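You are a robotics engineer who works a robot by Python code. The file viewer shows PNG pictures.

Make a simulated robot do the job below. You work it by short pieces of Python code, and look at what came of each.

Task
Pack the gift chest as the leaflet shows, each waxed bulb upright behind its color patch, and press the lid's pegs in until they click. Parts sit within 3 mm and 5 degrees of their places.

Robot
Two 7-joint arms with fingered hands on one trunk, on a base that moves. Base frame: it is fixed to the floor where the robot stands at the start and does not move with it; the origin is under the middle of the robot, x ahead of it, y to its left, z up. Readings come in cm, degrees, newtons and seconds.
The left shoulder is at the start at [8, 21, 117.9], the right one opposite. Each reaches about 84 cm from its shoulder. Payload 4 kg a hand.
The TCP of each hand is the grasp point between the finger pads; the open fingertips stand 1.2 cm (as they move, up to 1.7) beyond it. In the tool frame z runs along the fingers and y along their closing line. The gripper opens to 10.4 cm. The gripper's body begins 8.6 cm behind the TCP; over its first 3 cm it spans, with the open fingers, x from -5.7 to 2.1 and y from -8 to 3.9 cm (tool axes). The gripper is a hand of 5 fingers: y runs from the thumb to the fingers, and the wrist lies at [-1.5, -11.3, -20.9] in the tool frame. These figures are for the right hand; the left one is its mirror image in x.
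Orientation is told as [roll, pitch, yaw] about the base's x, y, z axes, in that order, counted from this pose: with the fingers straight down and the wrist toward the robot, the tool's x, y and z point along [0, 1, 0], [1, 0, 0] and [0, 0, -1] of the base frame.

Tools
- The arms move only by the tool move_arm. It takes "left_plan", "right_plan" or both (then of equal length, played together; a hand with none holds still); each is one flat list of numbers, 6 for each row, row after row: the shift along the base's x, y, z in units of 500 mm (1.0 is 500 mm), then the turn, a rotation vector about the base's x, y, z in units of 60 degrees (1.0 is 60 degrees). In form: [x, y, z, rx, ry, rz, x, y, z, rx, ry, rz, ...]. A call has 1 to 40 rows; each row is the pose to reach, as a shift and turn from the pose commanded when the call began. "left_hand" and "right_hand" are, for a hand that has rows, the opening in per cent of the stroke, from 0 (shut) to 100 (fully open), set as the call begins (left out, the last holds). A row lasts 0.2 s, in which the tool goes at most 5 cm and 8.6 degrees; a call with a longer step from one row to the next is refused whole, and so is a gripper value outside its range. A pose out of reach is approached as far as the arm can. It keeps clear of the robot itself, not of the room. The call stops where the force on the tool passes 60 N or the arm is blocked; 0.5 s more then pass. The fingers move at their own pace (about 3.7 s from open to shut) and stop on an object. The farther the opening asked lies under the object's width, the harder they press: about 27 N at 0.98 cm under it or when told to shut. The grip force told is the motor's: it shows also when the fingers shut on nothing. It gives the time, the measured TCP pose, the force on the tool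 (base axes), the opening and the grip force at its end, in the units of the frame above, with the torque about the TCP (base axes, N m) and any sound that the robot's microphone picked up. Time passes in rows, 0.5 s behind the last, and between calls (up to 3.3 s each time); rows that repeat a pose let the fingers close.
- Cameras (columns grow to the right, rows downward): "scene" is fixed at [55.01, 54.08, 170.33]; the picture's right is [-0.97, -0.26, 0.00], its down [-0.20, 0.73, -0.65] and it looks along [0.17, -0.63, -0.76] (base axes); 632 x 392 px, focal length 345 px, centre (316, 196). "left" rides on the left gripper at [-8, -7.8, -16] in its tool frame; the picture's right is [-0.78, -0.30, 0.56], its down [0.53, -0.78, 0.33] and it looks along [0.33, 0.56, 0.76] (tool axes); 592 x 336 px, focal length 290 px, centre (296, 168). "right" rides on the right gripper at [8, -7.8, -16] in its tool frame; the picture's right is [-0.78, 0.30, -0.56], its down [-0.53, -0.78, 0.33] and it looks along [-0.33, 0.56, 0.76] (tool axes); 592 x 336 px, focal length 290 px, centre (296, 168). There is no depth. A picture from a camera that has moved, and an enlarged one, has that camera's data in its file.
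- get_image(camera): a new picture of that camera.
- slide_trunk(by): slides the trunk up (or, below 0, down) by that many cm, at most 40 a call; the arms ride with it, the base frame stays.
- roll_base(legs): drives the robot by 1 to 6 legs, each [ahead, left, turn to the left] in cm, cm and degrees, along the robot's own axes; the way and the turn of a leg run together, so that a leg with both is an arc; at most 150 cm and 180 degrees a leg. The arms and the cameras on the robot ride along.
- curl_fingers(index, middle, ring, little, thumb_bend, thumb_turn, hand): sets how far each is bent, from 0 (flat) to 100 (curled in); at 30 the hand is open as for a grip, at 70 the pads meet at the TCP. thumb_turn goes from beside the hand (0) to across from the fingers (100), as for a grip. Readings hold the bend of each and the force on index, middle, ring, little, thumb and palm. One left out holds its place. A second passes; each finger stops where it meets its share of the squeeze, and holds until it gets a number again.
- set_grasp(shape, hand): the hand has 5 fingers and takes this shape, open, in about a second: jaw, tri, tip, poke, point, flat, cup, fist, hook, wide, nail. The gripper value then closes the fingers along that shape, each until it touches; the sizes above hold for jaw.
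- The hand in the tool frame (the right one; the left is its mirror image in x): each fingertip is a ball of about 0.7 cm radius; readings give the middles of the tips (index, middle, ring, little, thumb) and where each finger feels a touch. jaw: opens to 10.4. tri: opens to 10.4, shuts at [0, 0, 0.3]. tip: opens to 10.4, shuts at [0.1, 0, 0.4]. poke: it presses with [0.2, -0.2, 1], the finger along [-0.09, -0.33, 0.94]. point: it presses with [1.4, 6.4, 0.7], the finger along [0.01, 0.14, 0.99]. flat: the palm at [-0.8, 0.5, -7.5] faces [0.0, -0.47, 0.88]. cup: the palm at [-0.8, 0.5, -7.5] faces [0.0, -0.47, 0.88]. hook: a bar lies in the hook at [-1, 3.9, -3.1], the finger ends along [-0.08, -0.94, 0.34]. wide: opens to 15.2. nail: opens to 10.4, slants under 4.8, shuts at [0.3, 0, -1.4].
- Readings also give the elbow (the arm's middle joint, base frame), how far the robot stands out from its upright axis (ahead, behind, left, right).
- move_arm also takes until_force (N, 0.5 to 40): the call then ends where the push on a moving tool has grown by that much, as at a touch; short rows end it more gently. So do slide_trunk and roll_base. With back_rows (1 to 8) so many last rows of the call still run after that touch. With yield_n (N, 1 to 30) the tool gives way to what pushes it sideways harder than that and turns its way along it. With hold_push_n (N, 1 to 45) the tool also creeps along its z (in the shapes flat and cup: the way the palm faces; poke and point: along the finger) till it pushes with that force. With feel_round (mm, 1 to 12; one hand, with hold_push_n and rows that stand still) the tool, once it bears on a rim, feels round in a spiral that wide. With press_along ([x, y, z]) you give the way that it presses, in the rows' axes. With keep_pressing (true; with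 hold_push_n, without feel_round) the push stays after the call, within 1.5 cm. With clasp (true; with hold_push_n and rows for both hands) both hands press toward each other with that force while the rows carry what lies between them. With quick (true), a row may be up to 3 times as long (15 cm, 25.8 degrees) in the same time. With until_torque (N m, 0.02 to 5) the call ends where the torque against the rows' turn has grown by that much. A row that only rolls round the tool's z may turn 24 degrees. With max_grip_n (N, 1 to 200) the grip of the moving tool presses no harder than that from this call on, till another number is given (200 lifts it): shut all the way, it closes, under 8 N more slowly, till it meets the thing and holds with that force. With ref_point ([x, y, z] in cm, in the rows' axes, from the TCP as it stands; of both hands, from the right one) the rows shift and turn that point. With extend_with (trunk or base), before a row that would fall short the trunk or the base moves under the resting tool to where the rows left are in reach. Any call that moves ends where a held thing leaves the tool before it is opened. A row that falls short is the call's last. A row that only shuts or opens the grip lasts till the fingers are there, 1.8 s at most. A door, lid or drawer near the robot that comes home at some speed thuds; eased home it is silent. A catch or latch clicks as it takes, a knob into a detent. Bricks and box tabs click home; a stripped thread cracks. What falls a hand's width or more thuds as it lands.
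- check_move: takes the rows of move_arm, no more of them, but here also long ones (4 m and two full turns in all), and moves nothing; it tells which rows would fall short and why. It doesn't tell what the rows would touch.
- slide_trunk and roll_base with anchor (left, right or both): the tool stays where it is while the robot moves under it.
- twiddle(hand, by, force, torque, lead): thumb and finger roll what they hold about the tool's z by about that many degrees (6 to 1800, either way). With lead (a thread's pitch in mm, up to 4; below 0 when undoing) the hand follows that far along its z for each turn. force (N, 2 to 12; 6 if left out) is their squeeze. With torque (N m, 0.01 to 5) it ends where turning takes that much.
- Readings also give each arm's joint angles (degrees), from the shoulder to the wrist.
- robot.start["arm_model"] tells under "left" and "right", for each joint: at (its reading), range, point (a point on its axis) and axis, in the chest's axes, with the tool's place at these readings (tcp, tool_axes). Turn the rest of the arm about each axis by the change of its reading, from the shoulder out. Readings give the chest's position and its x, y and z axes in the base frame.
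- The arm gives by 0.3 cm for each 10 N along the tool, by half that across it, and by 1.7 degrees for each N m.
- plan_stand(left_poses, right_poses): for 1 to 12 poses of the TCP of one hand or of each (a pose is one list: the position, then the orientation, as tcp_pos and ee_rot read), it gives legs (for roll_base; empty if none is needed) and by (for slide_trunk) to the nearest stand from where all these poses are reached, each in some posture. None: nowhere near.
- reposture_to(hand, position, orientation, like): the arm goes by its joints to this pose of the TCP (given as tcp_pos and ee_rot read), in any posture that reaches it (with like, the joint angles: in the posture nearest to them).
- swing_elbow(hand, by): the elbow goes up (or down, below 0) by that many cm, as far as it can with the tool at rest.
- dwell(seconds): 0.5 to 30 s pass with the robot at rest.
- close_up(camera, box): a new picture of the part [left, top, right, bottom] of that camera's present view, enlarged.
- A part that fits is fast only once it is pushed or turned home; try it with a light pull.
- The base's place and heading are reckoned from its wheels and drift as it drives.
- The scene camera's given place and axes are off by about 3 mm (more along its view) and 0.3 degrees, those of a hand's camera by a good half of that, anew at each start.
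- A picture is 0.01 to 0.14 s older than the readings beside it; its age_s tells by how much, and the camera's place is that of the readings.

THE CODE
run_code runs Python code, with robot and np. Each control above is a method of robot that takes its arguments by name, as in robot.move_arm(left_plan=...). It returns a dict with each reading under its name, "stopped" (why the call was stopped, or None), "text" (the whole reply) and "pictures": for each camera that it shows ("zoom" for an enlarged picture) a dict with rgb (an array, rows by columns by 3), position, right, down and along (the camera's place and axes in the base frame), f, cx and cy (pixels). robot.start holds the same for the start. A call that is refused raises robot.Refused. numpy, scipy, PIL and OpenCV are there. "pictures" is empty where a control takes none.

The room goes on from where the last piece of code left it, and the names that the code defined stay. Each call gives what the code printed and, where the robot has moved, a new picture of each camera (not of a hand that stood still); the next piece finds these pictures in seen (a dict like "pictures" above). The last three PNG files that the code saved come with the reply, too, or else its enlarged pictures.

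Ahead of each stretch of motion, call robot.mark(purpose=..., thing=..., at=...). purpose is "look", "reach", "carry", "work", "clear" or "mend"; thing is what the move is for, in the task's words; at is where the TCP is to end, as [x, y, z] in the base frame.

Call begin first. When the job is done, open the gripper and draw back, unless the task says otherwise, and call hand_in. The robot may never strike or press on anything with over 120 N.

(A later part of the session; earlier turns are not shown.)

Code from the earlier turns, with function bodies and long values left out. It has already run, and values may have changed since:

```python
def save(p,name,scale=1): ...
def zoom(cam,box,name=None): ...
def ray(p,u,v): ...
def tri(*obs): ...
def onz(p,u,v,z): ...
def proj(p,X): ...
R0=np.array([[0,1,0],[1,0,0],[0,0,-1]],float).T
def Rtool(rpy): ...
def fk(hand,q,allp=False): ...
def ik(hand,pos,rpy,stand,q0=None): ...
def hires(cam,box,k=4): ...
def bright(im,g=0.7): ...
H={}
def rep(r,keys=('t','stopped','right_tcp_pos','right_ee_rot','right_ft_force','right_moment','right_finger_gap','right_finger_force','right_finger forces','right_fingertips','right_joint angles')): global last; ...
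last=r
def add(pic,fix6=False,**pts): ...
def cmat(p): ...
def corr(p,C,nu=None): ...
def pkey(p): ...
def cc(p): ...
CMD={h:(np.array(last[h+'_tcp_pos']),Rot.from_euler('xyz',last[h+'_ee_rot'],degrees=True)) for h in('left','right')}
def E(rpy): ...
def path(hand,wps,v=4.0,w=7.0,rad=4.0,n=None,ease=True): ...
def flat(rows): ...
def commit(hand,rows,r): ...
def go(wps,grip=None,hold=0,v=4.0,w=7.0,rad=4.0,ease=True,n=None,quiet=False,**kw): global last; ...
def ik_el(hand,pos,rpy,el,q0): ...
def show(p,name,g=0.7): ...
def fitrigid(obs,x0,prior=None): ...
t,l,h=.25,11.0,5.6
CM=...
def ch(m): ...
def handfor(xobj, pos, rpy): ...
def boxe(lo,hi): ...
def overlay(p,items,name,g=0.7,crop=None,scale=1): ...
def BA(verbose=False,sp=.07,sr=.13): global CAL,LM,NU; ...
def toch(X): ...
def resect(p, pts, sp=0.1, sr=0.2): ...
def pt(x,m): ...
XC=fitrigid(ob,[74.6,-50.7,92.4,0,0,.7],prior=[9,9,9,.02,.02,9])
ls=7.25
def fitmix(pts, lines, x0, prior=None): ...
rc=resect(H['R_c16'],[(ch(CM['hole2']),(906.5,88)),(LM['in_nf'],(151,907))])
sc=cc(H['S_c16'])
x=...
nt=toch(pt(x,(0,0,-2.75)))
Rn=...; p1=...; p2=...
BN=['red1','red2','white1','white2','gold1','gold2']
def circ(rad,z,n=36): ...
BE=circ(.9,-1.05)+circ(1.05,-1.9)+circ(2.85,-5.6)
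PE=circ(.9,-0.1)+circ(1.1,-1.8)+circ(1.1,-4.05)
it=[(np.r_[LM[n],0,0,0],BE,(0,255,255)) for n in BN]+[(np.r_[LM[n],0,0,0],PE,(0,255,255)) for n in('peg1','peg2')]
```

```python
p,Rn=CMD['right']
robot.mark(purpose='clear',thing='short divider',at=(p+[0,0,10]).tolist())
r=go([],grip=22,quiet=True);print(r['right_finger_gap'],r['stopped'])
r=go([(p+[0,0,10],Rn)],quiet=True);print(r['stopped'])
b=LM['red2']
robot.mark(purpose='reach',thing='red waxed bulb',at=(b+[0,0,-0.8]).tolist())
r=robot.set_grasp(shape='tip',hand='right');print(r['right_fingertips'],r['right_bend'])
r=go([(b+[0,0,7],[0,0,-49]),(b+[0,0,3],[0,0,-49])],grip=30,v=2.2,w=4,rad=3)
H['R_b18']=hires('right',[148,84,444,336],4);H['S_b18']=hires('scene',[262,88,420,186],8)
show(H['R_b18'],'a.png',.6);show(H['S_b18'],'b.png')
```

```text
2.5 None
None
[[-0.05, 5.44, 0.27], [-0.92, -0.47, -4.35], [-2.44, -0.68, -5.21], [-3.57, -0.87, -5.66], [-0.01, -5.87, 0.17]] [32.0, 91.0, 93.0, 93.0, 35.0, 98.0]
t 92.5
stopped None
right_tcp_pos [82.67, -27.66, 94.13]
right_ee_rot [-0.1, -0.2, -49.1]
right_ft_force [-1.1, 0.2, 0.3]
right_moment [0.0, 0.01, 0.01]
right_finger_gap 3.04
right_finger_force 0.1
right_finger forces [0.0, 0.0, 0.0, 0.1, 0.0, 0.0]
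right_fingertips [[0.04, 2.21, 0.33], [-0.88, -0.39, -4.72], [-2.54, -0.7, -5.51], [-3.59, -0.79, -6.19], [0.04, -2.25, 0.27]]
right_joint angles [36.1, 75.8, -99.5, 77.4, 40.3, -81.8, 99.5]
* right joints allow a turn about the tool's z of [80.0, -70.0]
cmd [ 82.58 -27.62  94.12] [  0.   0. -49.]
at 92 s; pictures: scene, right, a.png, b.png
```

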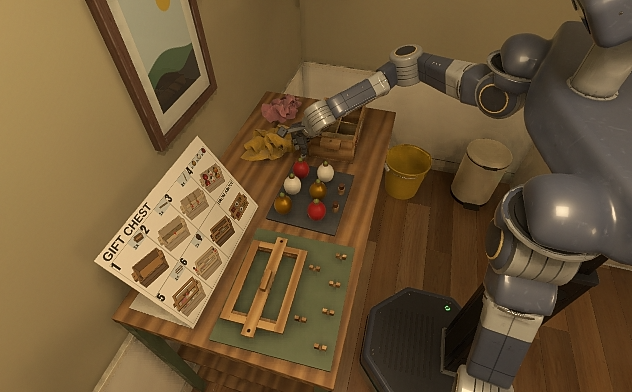

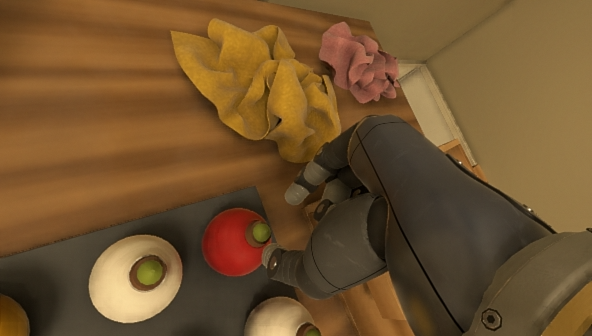

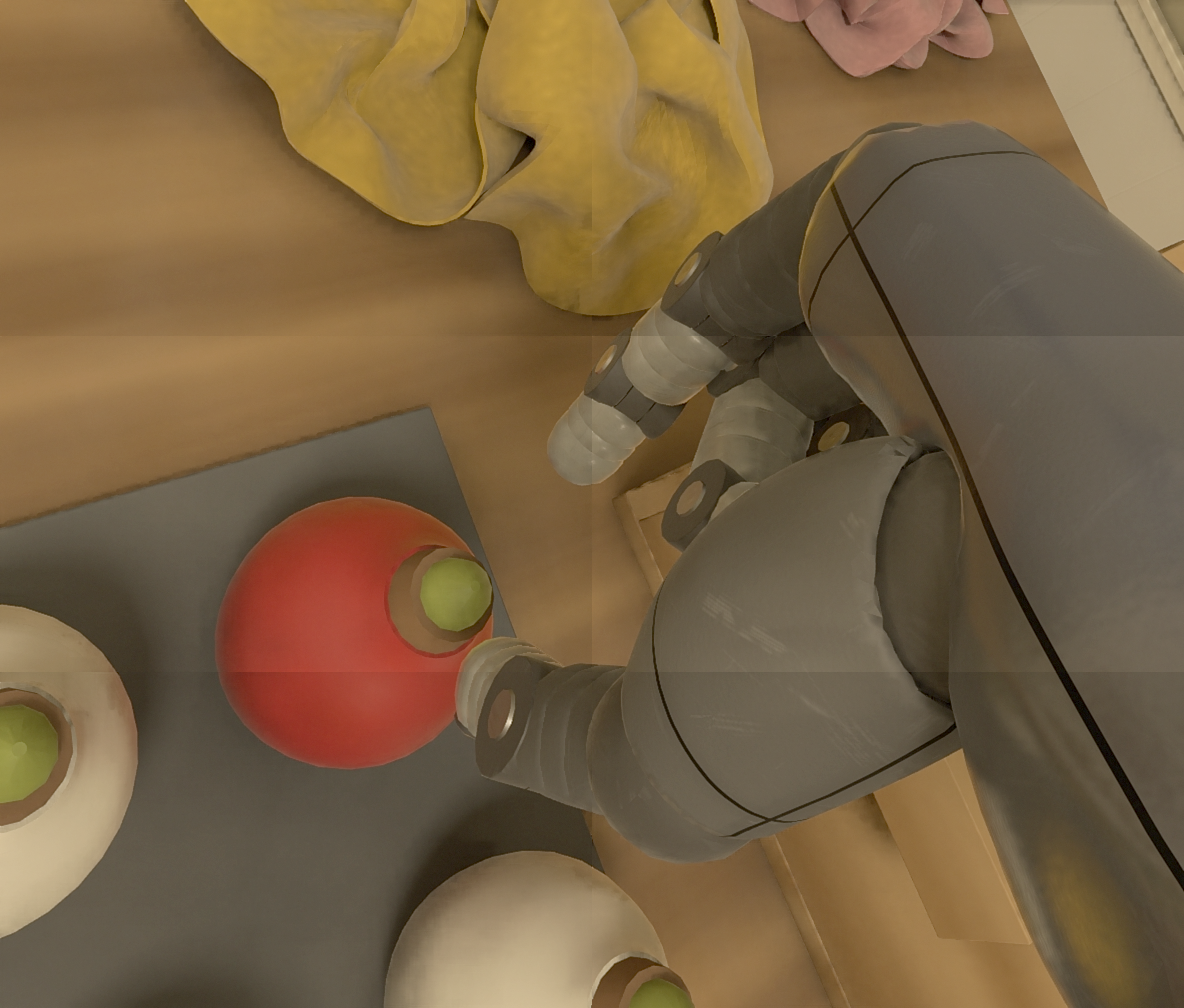

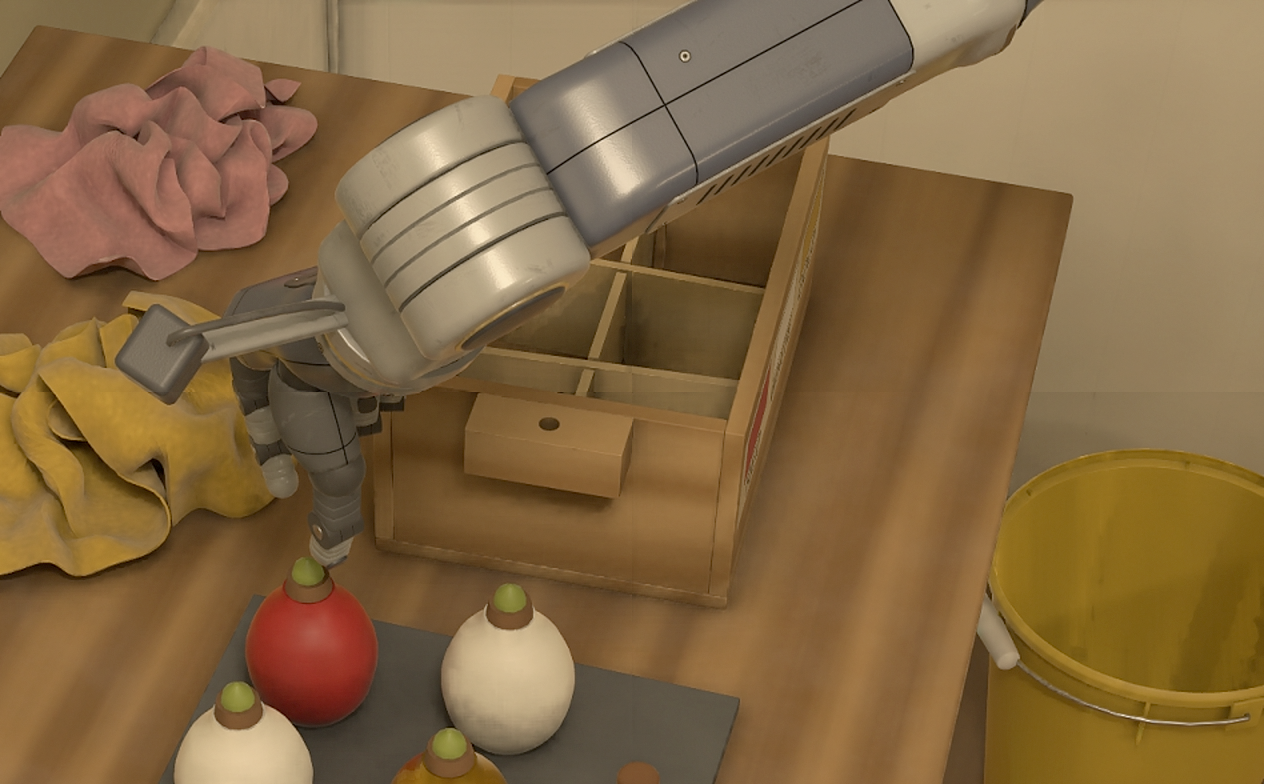

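```python
def totool(X,r=None):
    r=r or last;return np.round(Rtool(r['right_ee_rot']).T@(np.array(X)-np.array(r['right_tcp_pos'])),2)
def ontoolx(p,u,v,xx):
    o,d=ray(p,u,v);Rt=Rtool(last['right_ee_rot']);o=Rt.T@(o-np.array(last['right_tcp_pos']));d=Rt.T@d;return np.round(o+d*(xx-o[0])/d[0],2)
rc,sc=cc(H['R_b18']),cc(H['S_b18'])
X=tri((rc,470,590),(sc,307,560));print(X,totool(X[0]),onz(rc,470,590,91.1),onz(rc,19,748,91.1),LM['white2'])
print('middle DIP',ontoolx(rc,691,497,-0.2),'index PIP',ontoolx(rc,689,268,1.5),'index DIP',ontoolx(rc,606,359,1.05),'thumb IP',totool(tri((rc,502,711),(sc,318,530))[0]))
```

```text
(array([ 82.53, -27.4 ,  91.25]), [0.03, 0.03]) [ 0.07 -0.3   2.88] [ 82.55 -27.46  91.1 ] [ 83.21 -19.74  91.1 ] [ 83.22324512 -19.82840082  91.07403704]
middle DIP [-0.2   0.31 -3.  ] index PIP [ 1.5   3.17 -3.83] index DIP [ 1.05  2.79 -1.2 ] thumb IP [ 0.8  -3.35 -1.58]
at 92 s; pictures: none, as the robot has not moved
```

```python
def delta(d,rpy=None,**kw):
    p,Rn=CMD['right'];return go([(p+np.array(d),rpy)],**kw)
d=np.array([82.55,-27.47,90.3])-np.array(last['right_tcp_pos'])
r=delta(d,v=2,quiet=True);print(r['right_tcp_pos'],r['right_finger forces'])
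r=go([],grip=0,max_grip_n=10)
H['R_b19']=hires('right',[148,168,444,336],4);H['S_b19']=hires('scene',[262,137,341,186],8)
show(H['R_b19'],'a.png',.6);show(H['S_b19'],'b.png')
```

```text
[82.44, -27.46, 90.34] [0.0, 0.0, 0.0, 0.0, 0.0, 0.0]
t 95.1
stopped None
right_tcp_pos [82.42, -27.43, 90.29]
right_ee_rot [-0.1, -0.2, -49.1]
right_ft_force [0.3, 0.3, -1.5]
right_moment [0.0, 0.01, 0.0]
right_finger_gap 1.53
right_finger_force 10.1
right_finger forces [8.5, 0.0, 0.0, 0.1, 8.6, 0.0]
right_fingertips [[0.09, 1.31, 0.35], [-0.84, -0.44, -5.14], [-2.46, -0.63, -6.01], [-3.56, -0.78, -6.55], [0.07, -1.49, 0.2]]
right_joint angles [34.8, 72.2, -102.4, 74.2, 37.5, -78.3, 101.8]
* left_mean force [-0.25, 0.13, -0.09]
* right_mean force [0.17, -0.15, 0.08]
* right_touch [[0.07, 0.83, 0.45], None, None, None, [0.02, -1.03, 0.3]]
* right joints allow a turn about the tool's z of [80.0, -60.0]
cmd [ 82.46 -27.43  90.29] [  0.   0. -49.]
at 95 s; pictures: scene, right, a.png, b.png
```

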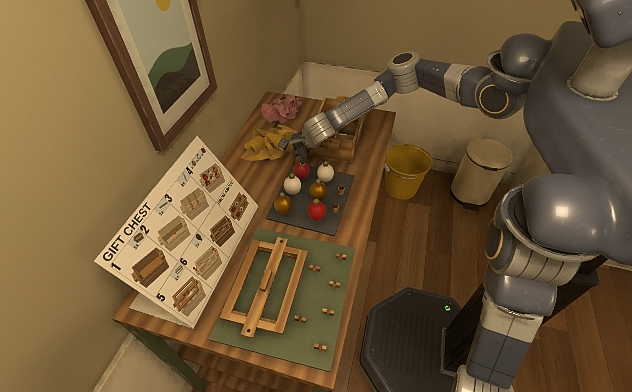

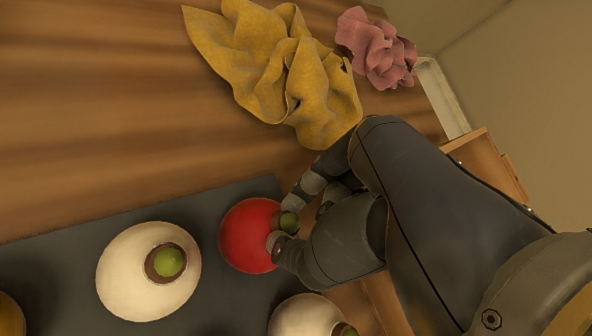

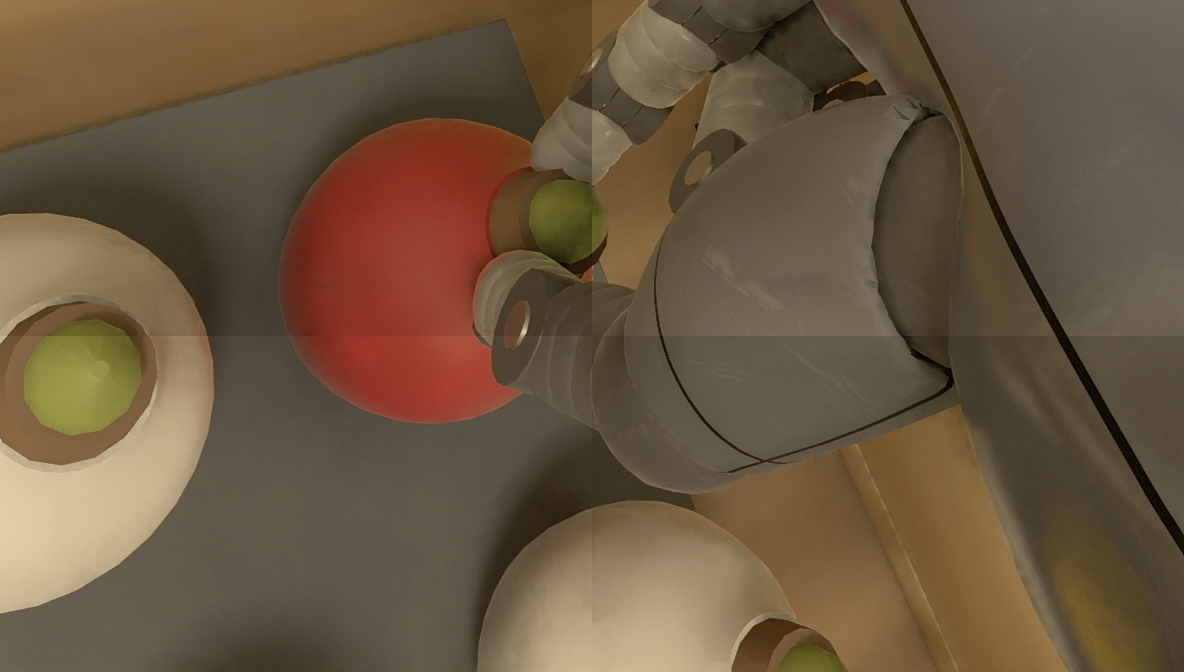

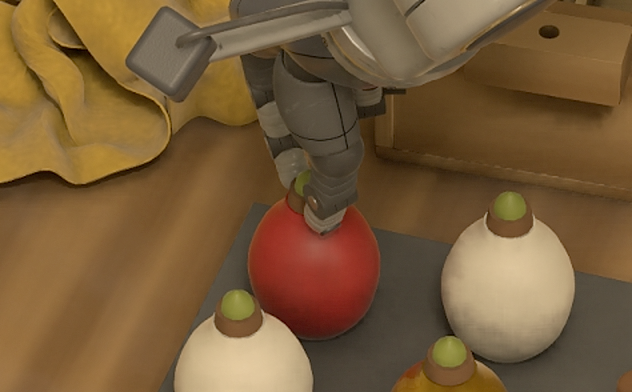

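```python
CELL=dict(red2=(3.8,7.55),red1=(-3.8,7.55),white2=(3.8,0),white1=(-3.8,0),gold2=(3.8,-7.55),gold1=(-3.8,-7.55))
tg=ch(list(CELL['red2'])+[-2]);print(tg)
robot.mark(purpose='carry',thing='red waxed bulb',at=tg.tolist())
r=delta([0,0,1.5],v=1.5)
H['R_b20']=hires('right',[148,168,444,336],4);H['S_b20']=hires('scene',[262,137,341,186],8)
show(H['R_b20'],'a.png',.6);show(H['S_b20'],'b.png')
```

```text
[ 78.30920518 -43.13074606  90.41200199]
t 96.2
stopped None
right_tcp_pos [82.4, -27.42, 91.76]
right_ee_rot [-0.1, -0.2, -49.1]
right_ft_force [0.1, 0.1, -1.2]
right_moment [0.03, 0.02, 0.02]
right_finger_gap 1.49
right_finger_force 9.8
right_finger forces [8.5, 0.0, 0.0, 0.0, 8.6, 0.0]
right_fingertips [[0.09, 1.31, 0.35], [-0.85, -0.25, -5.83], [-2.54, -0.61, -6.53], [-3.7, -0.66, -7.04], [-0.02, -1.52, 0.26]]
right_joint angles [35.3, 73.5, -101.1, 75.6, 38.4, -79.9, 100.9]
* right_touch [[0.02, 0.93, 0.41], None, None, None, [0.05, -0.9, 0.28]]
* right joints allow a turn about the tool's z of [80.0, -60.0]
cmd [ 82.46 -27.43  91.79] [  0.   0. -49.]
at 96 s; pictures: scene, right, a.png, b.png
```

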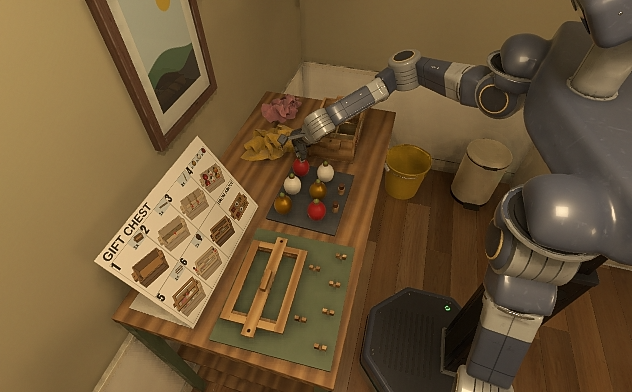

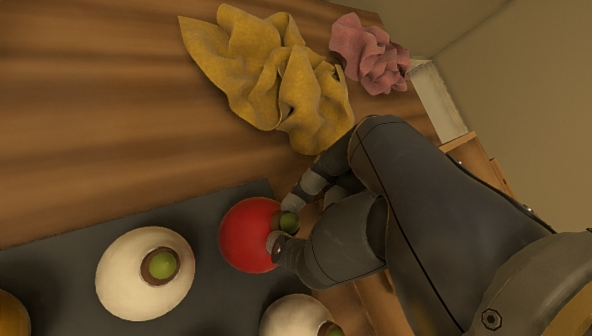

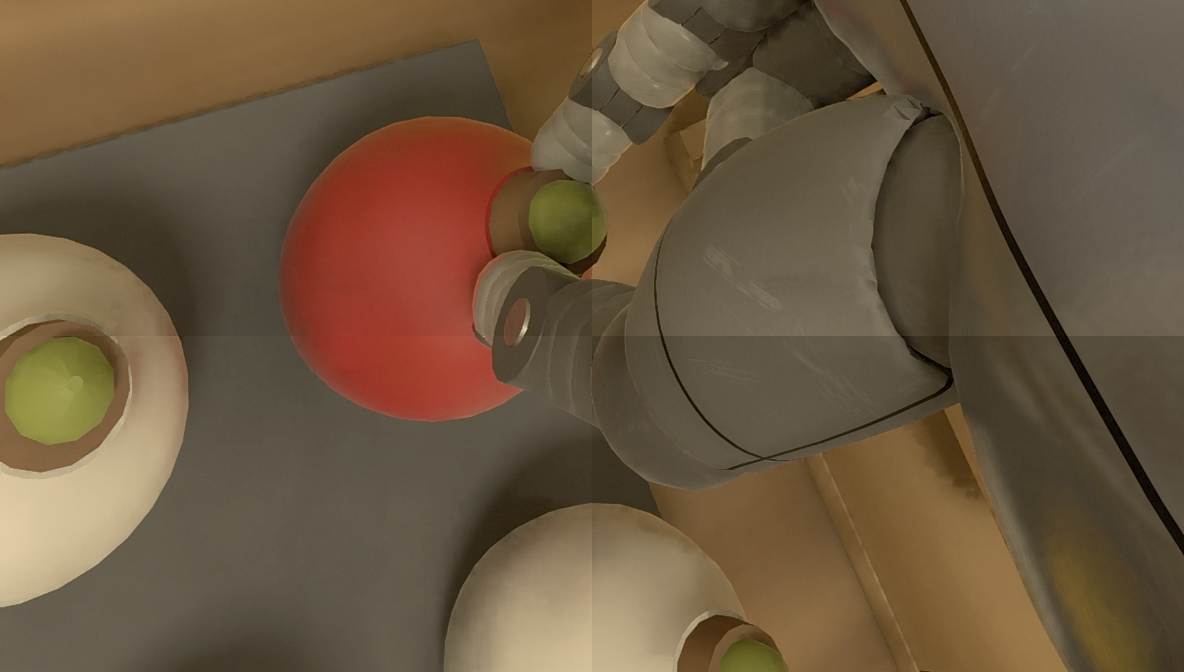

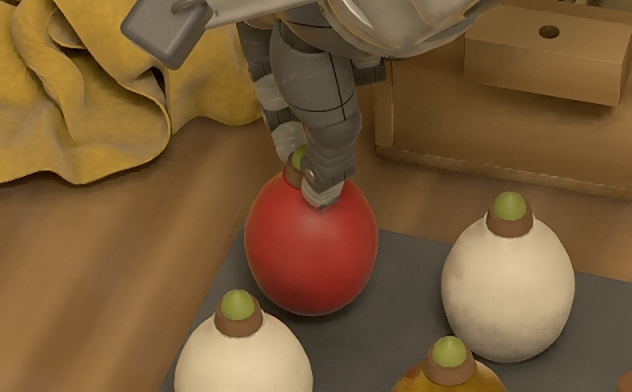

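```python
p,Rn=CMD['right']
r=go([([p[0],p[1],103],Rn),([tg[0]+0.05,tg[1]-0.05,103],Rn),([tg[0]+0.05,tg[1]-0.05,98.5],Rn)],v=2.2,rad=3.5)
H['R_b21']=hires('right',[148,84,444,336],4);H['S_b21']=hires('scene',[295,68,374,165],8)
CE=boxe((-7.45,-11.2,-9.7),(7.45,11.2,0))
BE=circ(.87,-.85)+circ(1.0,-1.6)+circ(2.87,-5.3)+circ(.08,0)
def btip(r=None):
    r=r or last;return np.array(r['right_tcp_pos'])+Rtool(r['right_ee_rot'])@np.array([0.03,-0.06,-0.83])
overlay(cc(H['R_b21']),[(XC,CE,(0,255,255)),(np.r_[btip(),0,0,0],BE,(255,255,0))],'a.png',.6)
overlay(cc(H['S_b21']),[(XC,CE,(0,255,255)),(np.r_[btip(),0,0,0],BE,(255,255,0))],'b.png')
print(toch(btip()))
```

```text
t 99.8
stopped None
right_tcp_pos [78.32, -43.11, 98.45]
right_ee_rot [0.0, -0.2, -49.1]
right_ft_force [-0.7, 0.4, -0.8]
right_moment [-0.01, 0.01, 0.0]
right_finger_gap 1.49
right_finger_force 9.9
right_finger forces [8.6, 0.0, 0.0, 0.1, 8.6, 0.0]
right_fingertips [[0.09, 1.31, 0.35], [-0.85, -0.25, -5.83], [-2.53, -0.41, -6.55], [-3.74, -0.57, -7.11], [-0.02, -1.52, 0.26]]
right_joint angles [61.9, 81.2, -98.3, 86.3, 44.3, -73.6, 83.0]
* right_touch [[0.08, 0.93, 0.42], None, None, None, [-0.02, -0.88, 0.32]]
* right joints allow a turn about the tool's z of [110.0, -150.0]
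cmd [ 78.36 -43.18  98.5 ] [  0.   0. -49.]
[3.79 7.64 6.87]
at 100 s; pictures: scene, right, a.png, b.png
```

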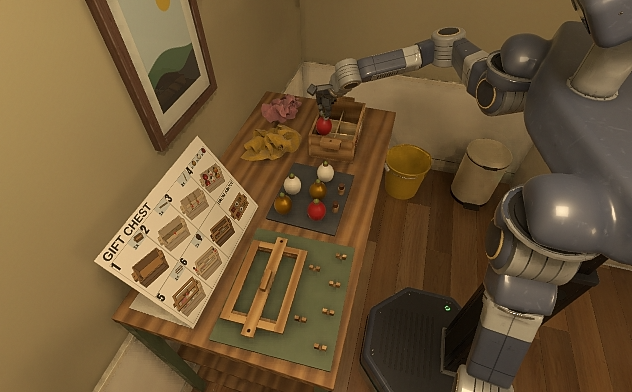

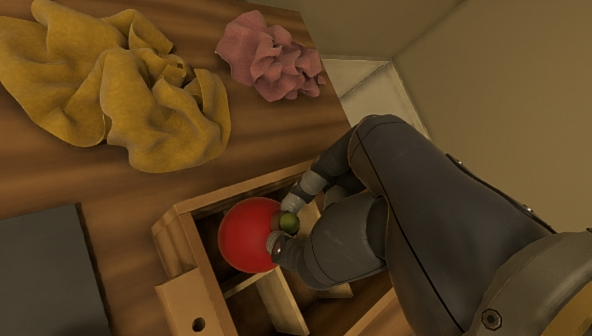

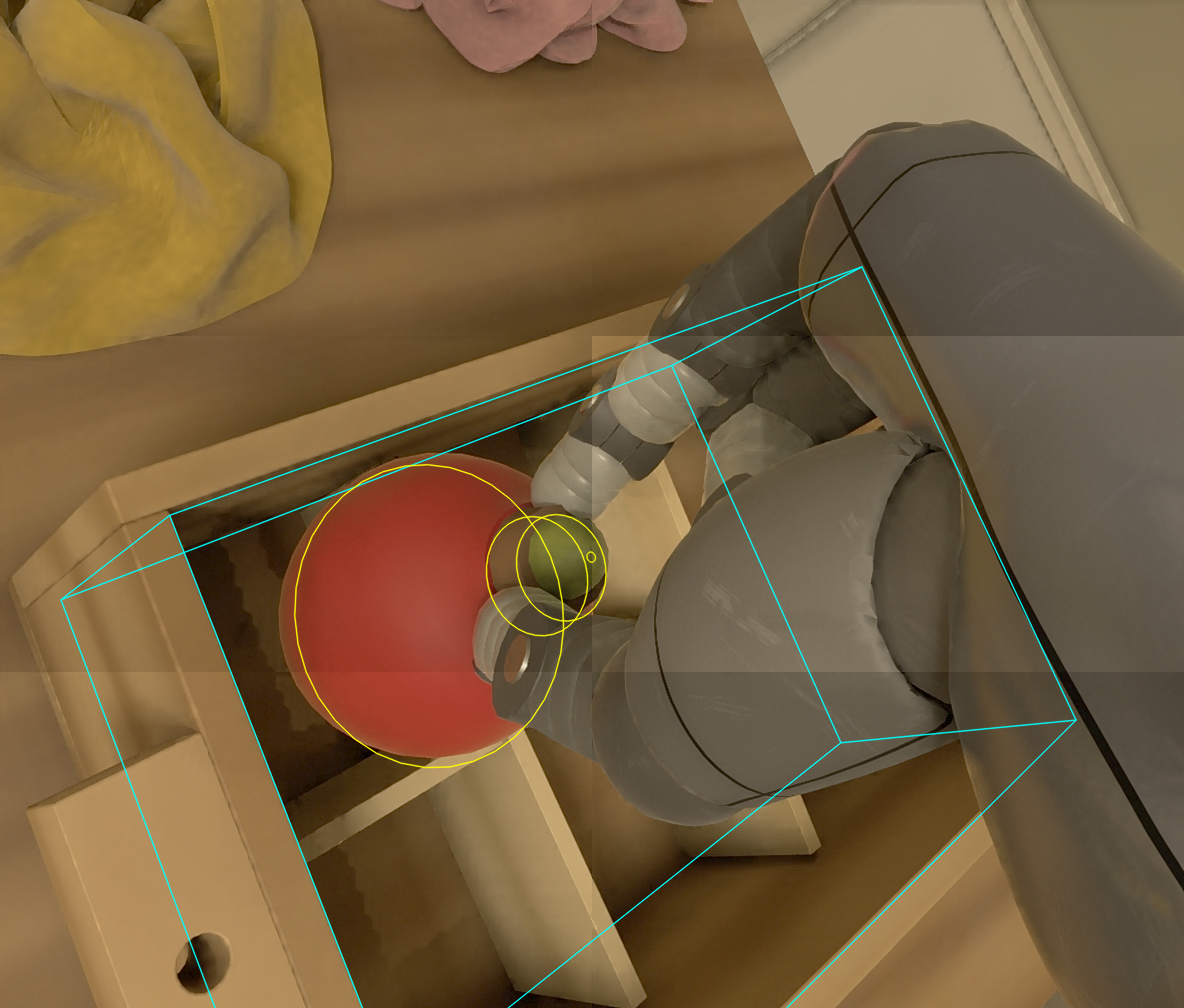

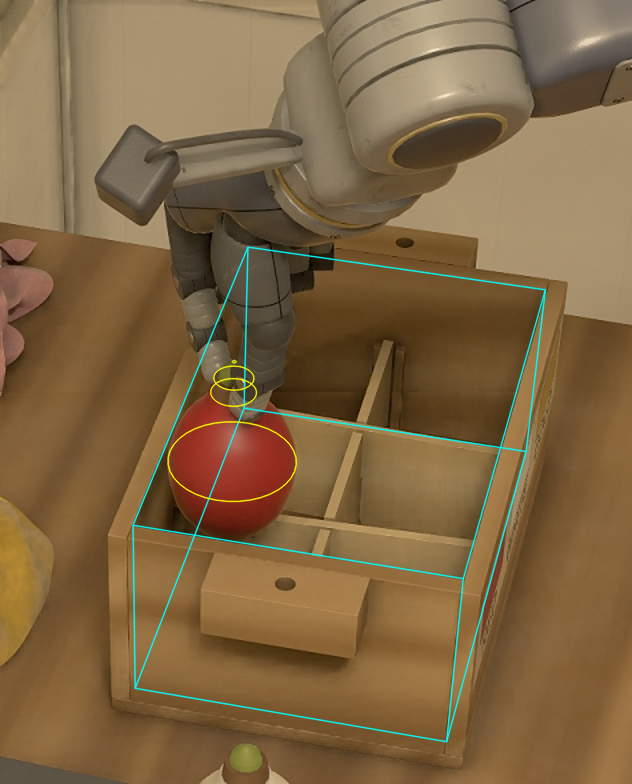

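```python
rc=cc(H['R_b21']);print([np.round(proj(rc,np.array(last['right_tcp_pos'])+Rtool(last['right_ee_rot'])@np.array(last['right_fingertips'][i]))) for i in(0,4)])
r=delta([-0.04,-0.07,90.35-98.45],v=0.5,until_force=2.5)
H['R_b22']=hires('right',[148,84,444,336],4);H['S_b22']=hires('scene',[295,68,374,165],8)
overlay(cc(H['R_b22']),[(XC,CE,(0,255,255))],'a.png',.5);show(H['S_b22'],'b.png')
print(toch(btip()))
```

```text
[array([574., 498.]), array([528., 653.])]
t 104.0
stopped None
right_tcp_pos [78.33, -43.2, 90.4]
right_ee_rot [0.0, -0.2, -49.1]
right_ft_force [0.9, -0.4, -1.7]
right_moment [-0.01, 0.0, 0.02]
right_finger_gap 1.49
right_finger_force 9.5
right_finger forces [8.5, 0.1, 0.0, 0.1, 8.6, 0.0]
right_fingertips [[0.09, 1.31, 0.35], [-0.85, -0.25, -5.83], [-2.53, -0.41, -6.55], [-3.74, -0.57, -7.11], [-0.02, -1.52, 0.26]]
right_joint angles [60.5, 72.3, -104.2, 79.8, 35.4, -66.3, 86.5]
* right_touch [[-0.01, 0.85, 0.43], None, None, None, [-0.04, -0.89, 0.28]]
* right joints allow a turn about the tool's z of [100.0, -50.0]
cmd [ 78.32 -43.25  90.4 ] [  0.   0. -49.]
[ 3.8   7.55 -1.18]
at 104 s; pictures: scene, right, a.png, b.png
```

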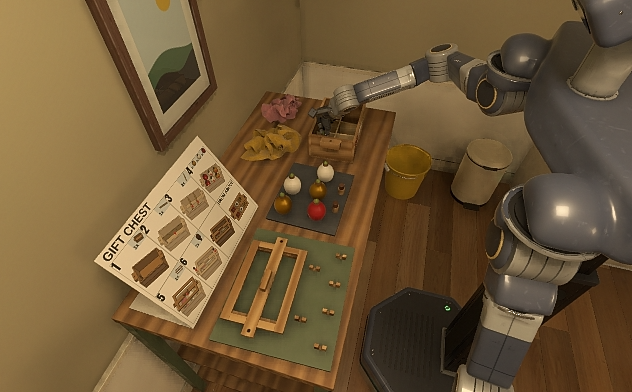

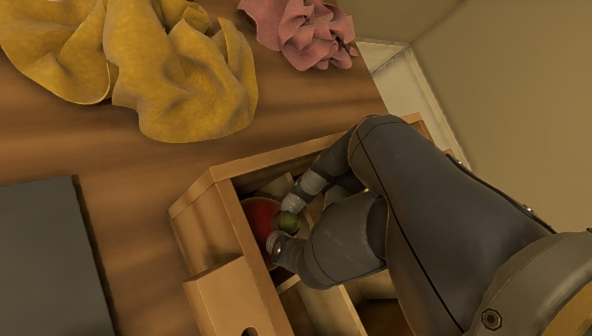

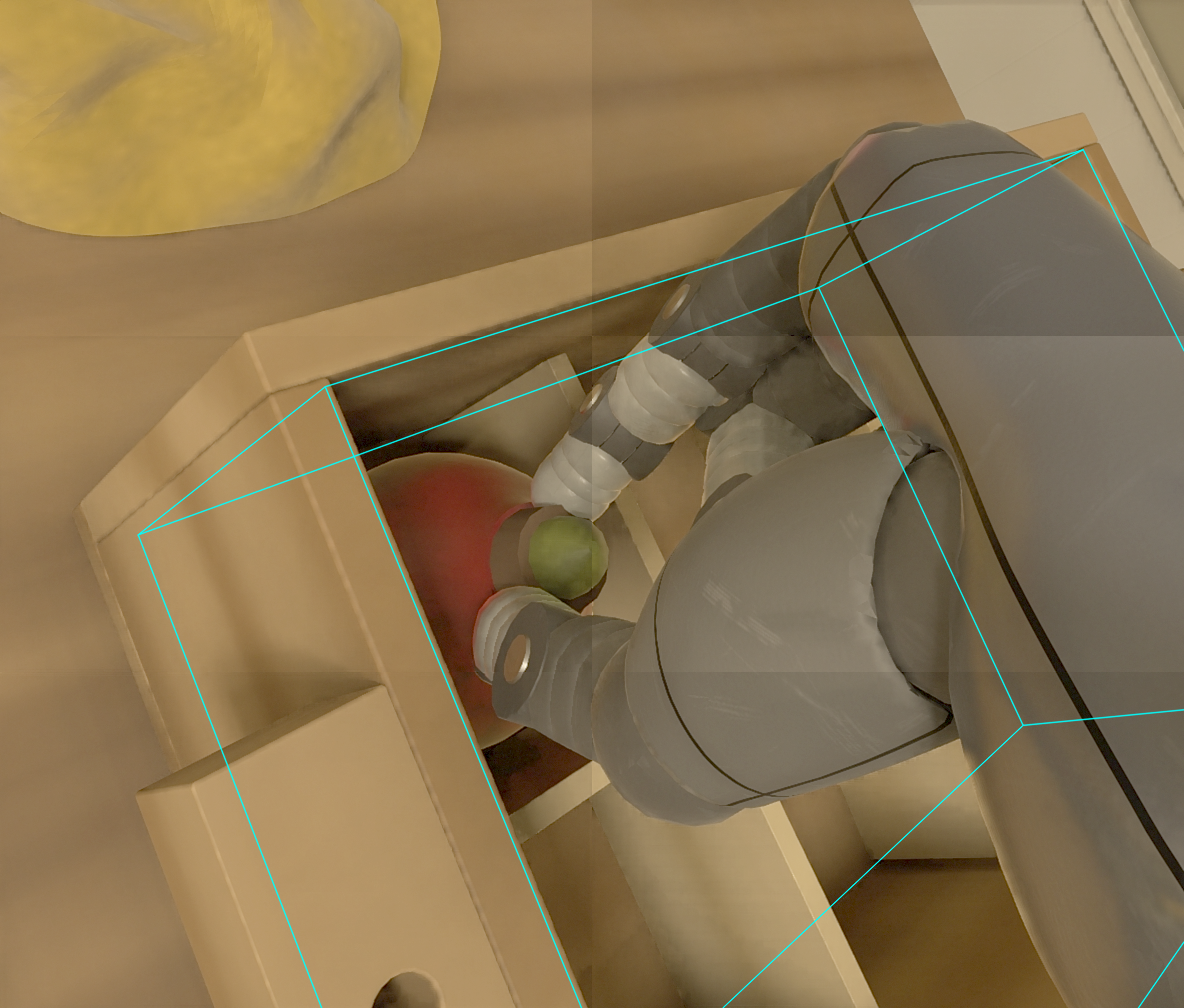

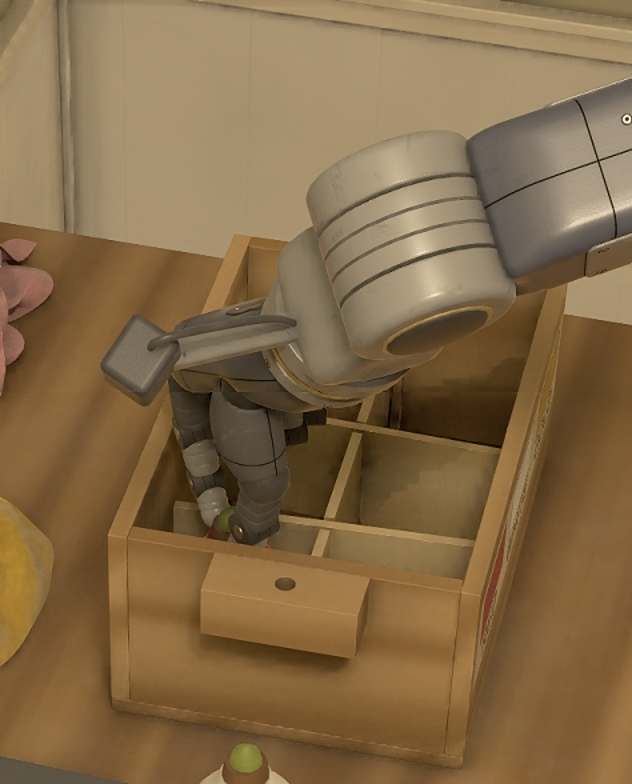

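```python
r=delta([-0.05,0,-0.3],v=0.1,ease=False,hold=2,until_force=2.5)
```

```text
t 105.5
stopped stopped in row 5 (right hand): the force on the tool changed by as much as was asked; the commanded pose now lies on the row's line, as far along as the tool got
right_tcp_pos [78.22, -43.15, 90.28]
right_ee_rot [-0.1, -0.2, -49.1]
right_ft_force [0.2, 0.0, -0.5]
right_moment [-0.01, 0.0, -0.01]
right_finger_gap 1.49
right_finger_force 9.9
right_finger forces [8.8, 0.0, 0.0, 0.0, 8.7, 0.0]
right_fingertips [[0.09, 1.31, 0.35], [-0.85, -0.25, -5.83], [-2.53, -0.41, -6.55], [-3.74, -0.57, -7.11], [-0.02, -1.52, 0.26]]
right_joint angles [60.6, 72.2, -104.2, 79.9, 35.2, -66.4, 86.6]
* right_touch [[0.04, 0.88, 0.37], None, None, None, [-0.02, -0.87, 0.32]]
* right joints allow a turn about the tool's z of [100.0, -50.0]
* stopped in row 5 (right hand) the force on the tool changed by as much as was asked; the commanded pose now lies on the row's line, as far along as the tool got
cmd [ 78.22 -43.15  90.28] [  0.   0. -49.]
at 105 s; pictures: scene
```

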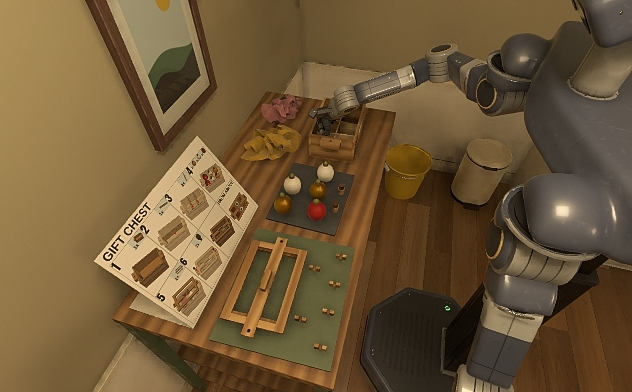

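```python
def brief(r): print(r['t'],r['stopped'],r['right_tcp_pos'],r['right_ee_rot'],'F',r['right_ft_force'],'gap',r['right_finger_gap'],r['right_finger forces'],r.get('right_touch'),r['right_joint angles'],[(k,r[k]) for k in r if 'sound' in k or 'heard' in k])
def nm(n): return n[:-1]+' waxed bulb'
def release(n):
    p,Rn=CMD['right'];robot.mark(purpose='clear',thing=nm(n),at=[p[0],p[1],97])
    r=go([],grip=26,quiet=True);brief(r)
def reachbulb(n,yaw):
    p,Rn=CMD['right'];b=LM[n]+[0,0.1,0]
    robot.mark(purpose='reach',thing=nm(n),at=[b[0],b[1],90.3])
    r=go([([p[0],p[1],98.5],Rn),([b[0],b[1],98.5],[0,0,yaw]),([b[0],b[1],92.8],[0,0,yaw])],v=3.2,w=6,rad=3.5,quiet=True);brief(r)
    H['R_'+n]=hires('right',[148,168,444,336],4);H['S_'+n]=hires('scene',[268,88,426,235],8)
    overlay(cc(H['R_'+n]),[(np.r_[b[0],b[1],91.1,0,0,0],circ(.87,-.85)+circ(1,-1.6),(255,255,0))],'a.png',.6)
    overlay(cc(H['S_'+n]),[(np.r_[ch(list(CELL[k])+[-1.3]),0,0,0],circ(.87,-.85),(255,255,0)) for k in placed],'b.png',crop=(0,0,850,1050))
placed=['red2']
release('red2');reachbulb('white2',-49)
```

```text
107.0 None [78.21, -43.14, 90.23] [0.0, -0.2, -49.1] F [-0.7, -0.4, -0.4] gap 2.71 [0.0, 0.0, 0.0, 0.1, 0.0, 0.0] None [60.6, 72.1, -104.3, 79.8, 35.1, -66.3, 86.6] []
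110.8 None [83.32, -19.61, 92.78] [0.0, -0.2, -49.1] F [0.2, -0.5, -0.7] gap 2.71 [0.1, 0.1, 0.0, 0.1, 0.1, 0.1] None [22.9, 73.1, -96.9, 70.9, 39.1, -85.9, 104.6] []
at 111 s; pictures: scene, right, a.png, b.png
```

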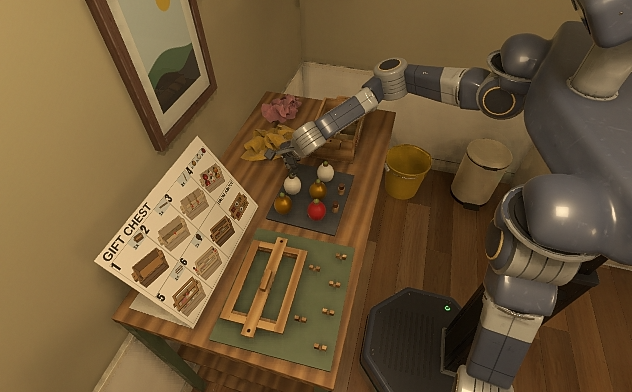

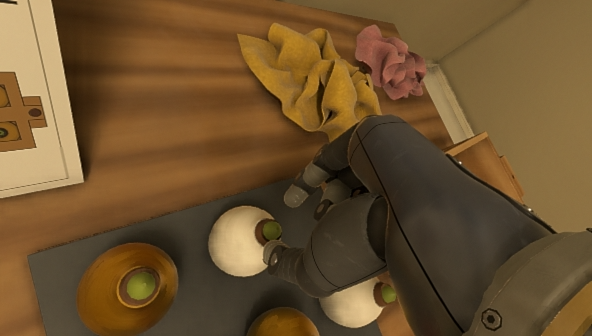

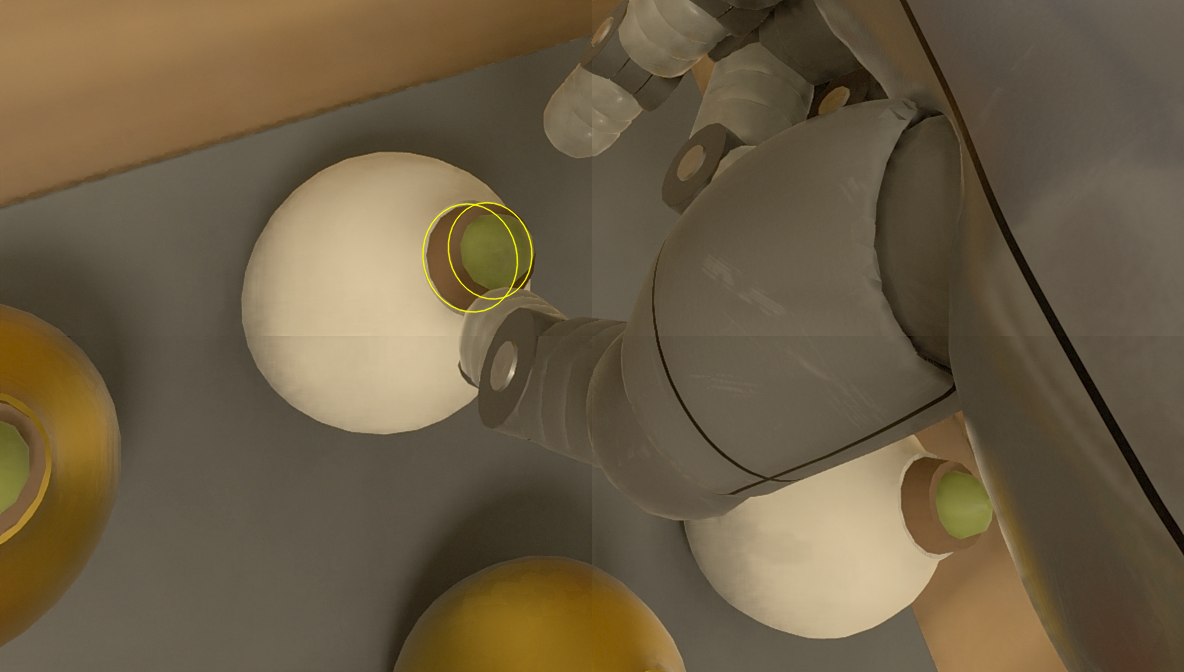

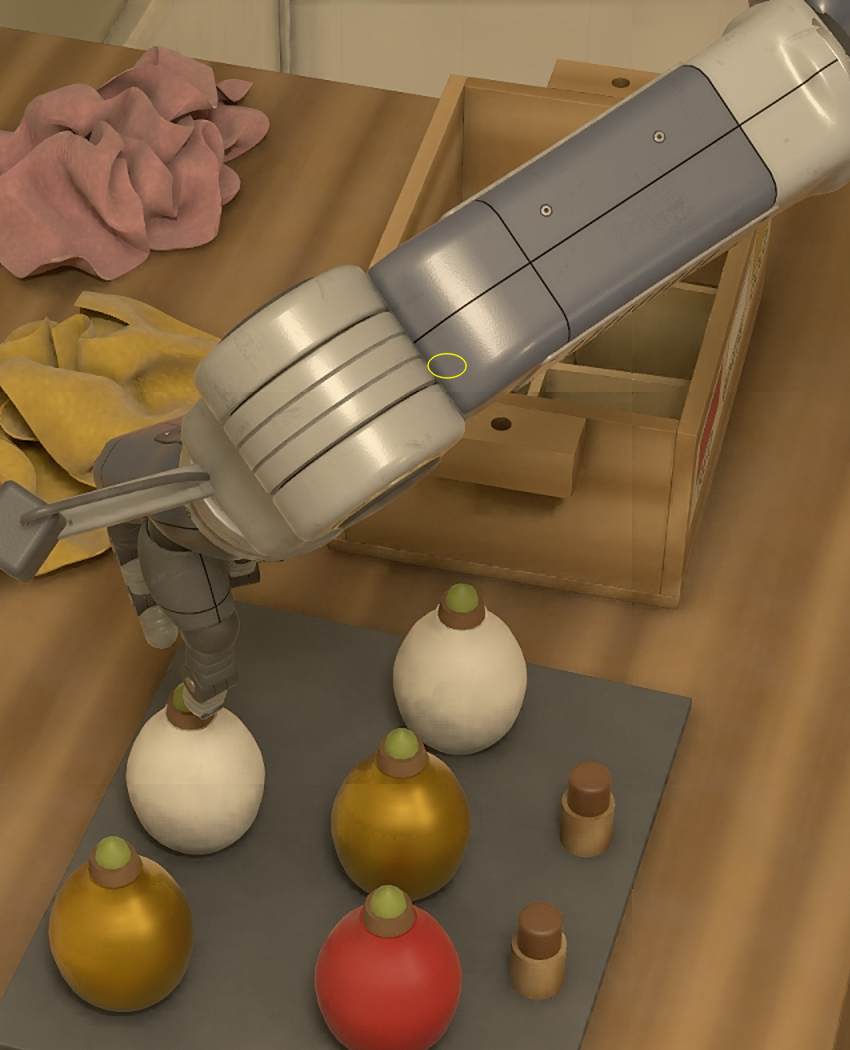

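```python
PIN=np.array([0.12,0.07,0])
def pinchbulb(n,b=None):
    if b is None:b=LM[n]+[0,0.1,0]
    w=np.array([b[0],b[1],90.28])-Rtool(last['right_ee_rot'])@PIN
    r=delta(w-np.array(last['right_tcp_pos']),v=2,quiet=True);brief(r)
    r=go([],grip=0,max_grip_n=10,quiet=True);brief(r)
    tc=r.get('right_touch');return bool(tc and tc[0] and tc[4] and 1.25<r['right_finger_gap']<1.9 and abs(tc[0][0]-tc[4][0])<0.5)
def btip(r=None):
    r=r or last;return np.array(r['right_tcp_pos'])+Rtool(r['right_ee_rot'])@(PIN+[0,0,-0.83])
def carrybulb(n,yaw=None):
    tg=ch(list(CELL[n])+[-2.1]);p,Rn=CMD['right'];R2=Rn if yaw is None else E([0,0,yaw])
    tg=tg-R2.as_matrix()@R0@PIN
    robot.mark(purpose='carry',thing=nm(n),at=tg.tolist())
    r=go([([p[0],p[1],103],Rn),([tg[0],tg[1],103],R2),([tg[0],tg[1],98.5],R2)],v=2.5,w=4,rad=3.5,quiet=True);brief(r)
    H['Rh_'+n]=hires('right',[148,84,444,336],4);H['Sh_'+n]=hires('scene',[295,68,374,165],8)
    it=[(XC,CE,(0,255,255)),(np.r_[btip(),0,0,0],BE,(255,255,0))]+[(np.r_[ch(list(CELL[k])+[-1.3]),0,0,0],circ(.87,-.85),(255,0,255)) for k in placed]
    overlay(cc(H['Rh_'+n]),it,'a.png',.55);overlay(cc(H['Sh_'+n]),it,'b.png');print(toch(btip()))
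if pinchbulb('white2'): carrybulb('white2')
```

```text
111.7 None [83.02, -19.86, 90.39] [-0.1, -0.2, -49.1] F [0.2, 0.6, 0.3] gap 2.71 [0.0, 0.1, 0.1, 0.1, 0.1, 0.0] None [22.7, 70.2, -98.2, 69.1, 36.9, -83.7, 105.4] []
113.2 None [83.0, -19.86, 90.41] [-0.1, -0.2, -49.1] F [-0.1, 0.4, 0.3] gap 1.41 [8.8, 0.0, 0.1, 0.0, 8.8, 0.0] [[0.04, 0.69, 0.51], None, None, None, [0.11, -1.11, 0.36]] [22.8, 70.2, -98.1, 69.1, 36.9, -83.8, 105.5] []
118.4 None [78.34, -50.81, 98.58] [0.0, -0.2, -49.1] F [-0.5, -0.1, -1.1] gap 1.4 [8.7, 0.0, 0.0, 0.1, 8.7, 0.0] [[0.12, 0.78, 0.53], None, None, None, [0.07, -1.13, 0.35]] [67.8, 79.1, -94.1, 78.6, 45.3, -67.5, 69.5] []
[ 3.86 -0.1   7.  ]
at 118 s; pictures: scene, right, a.png, b.png
```

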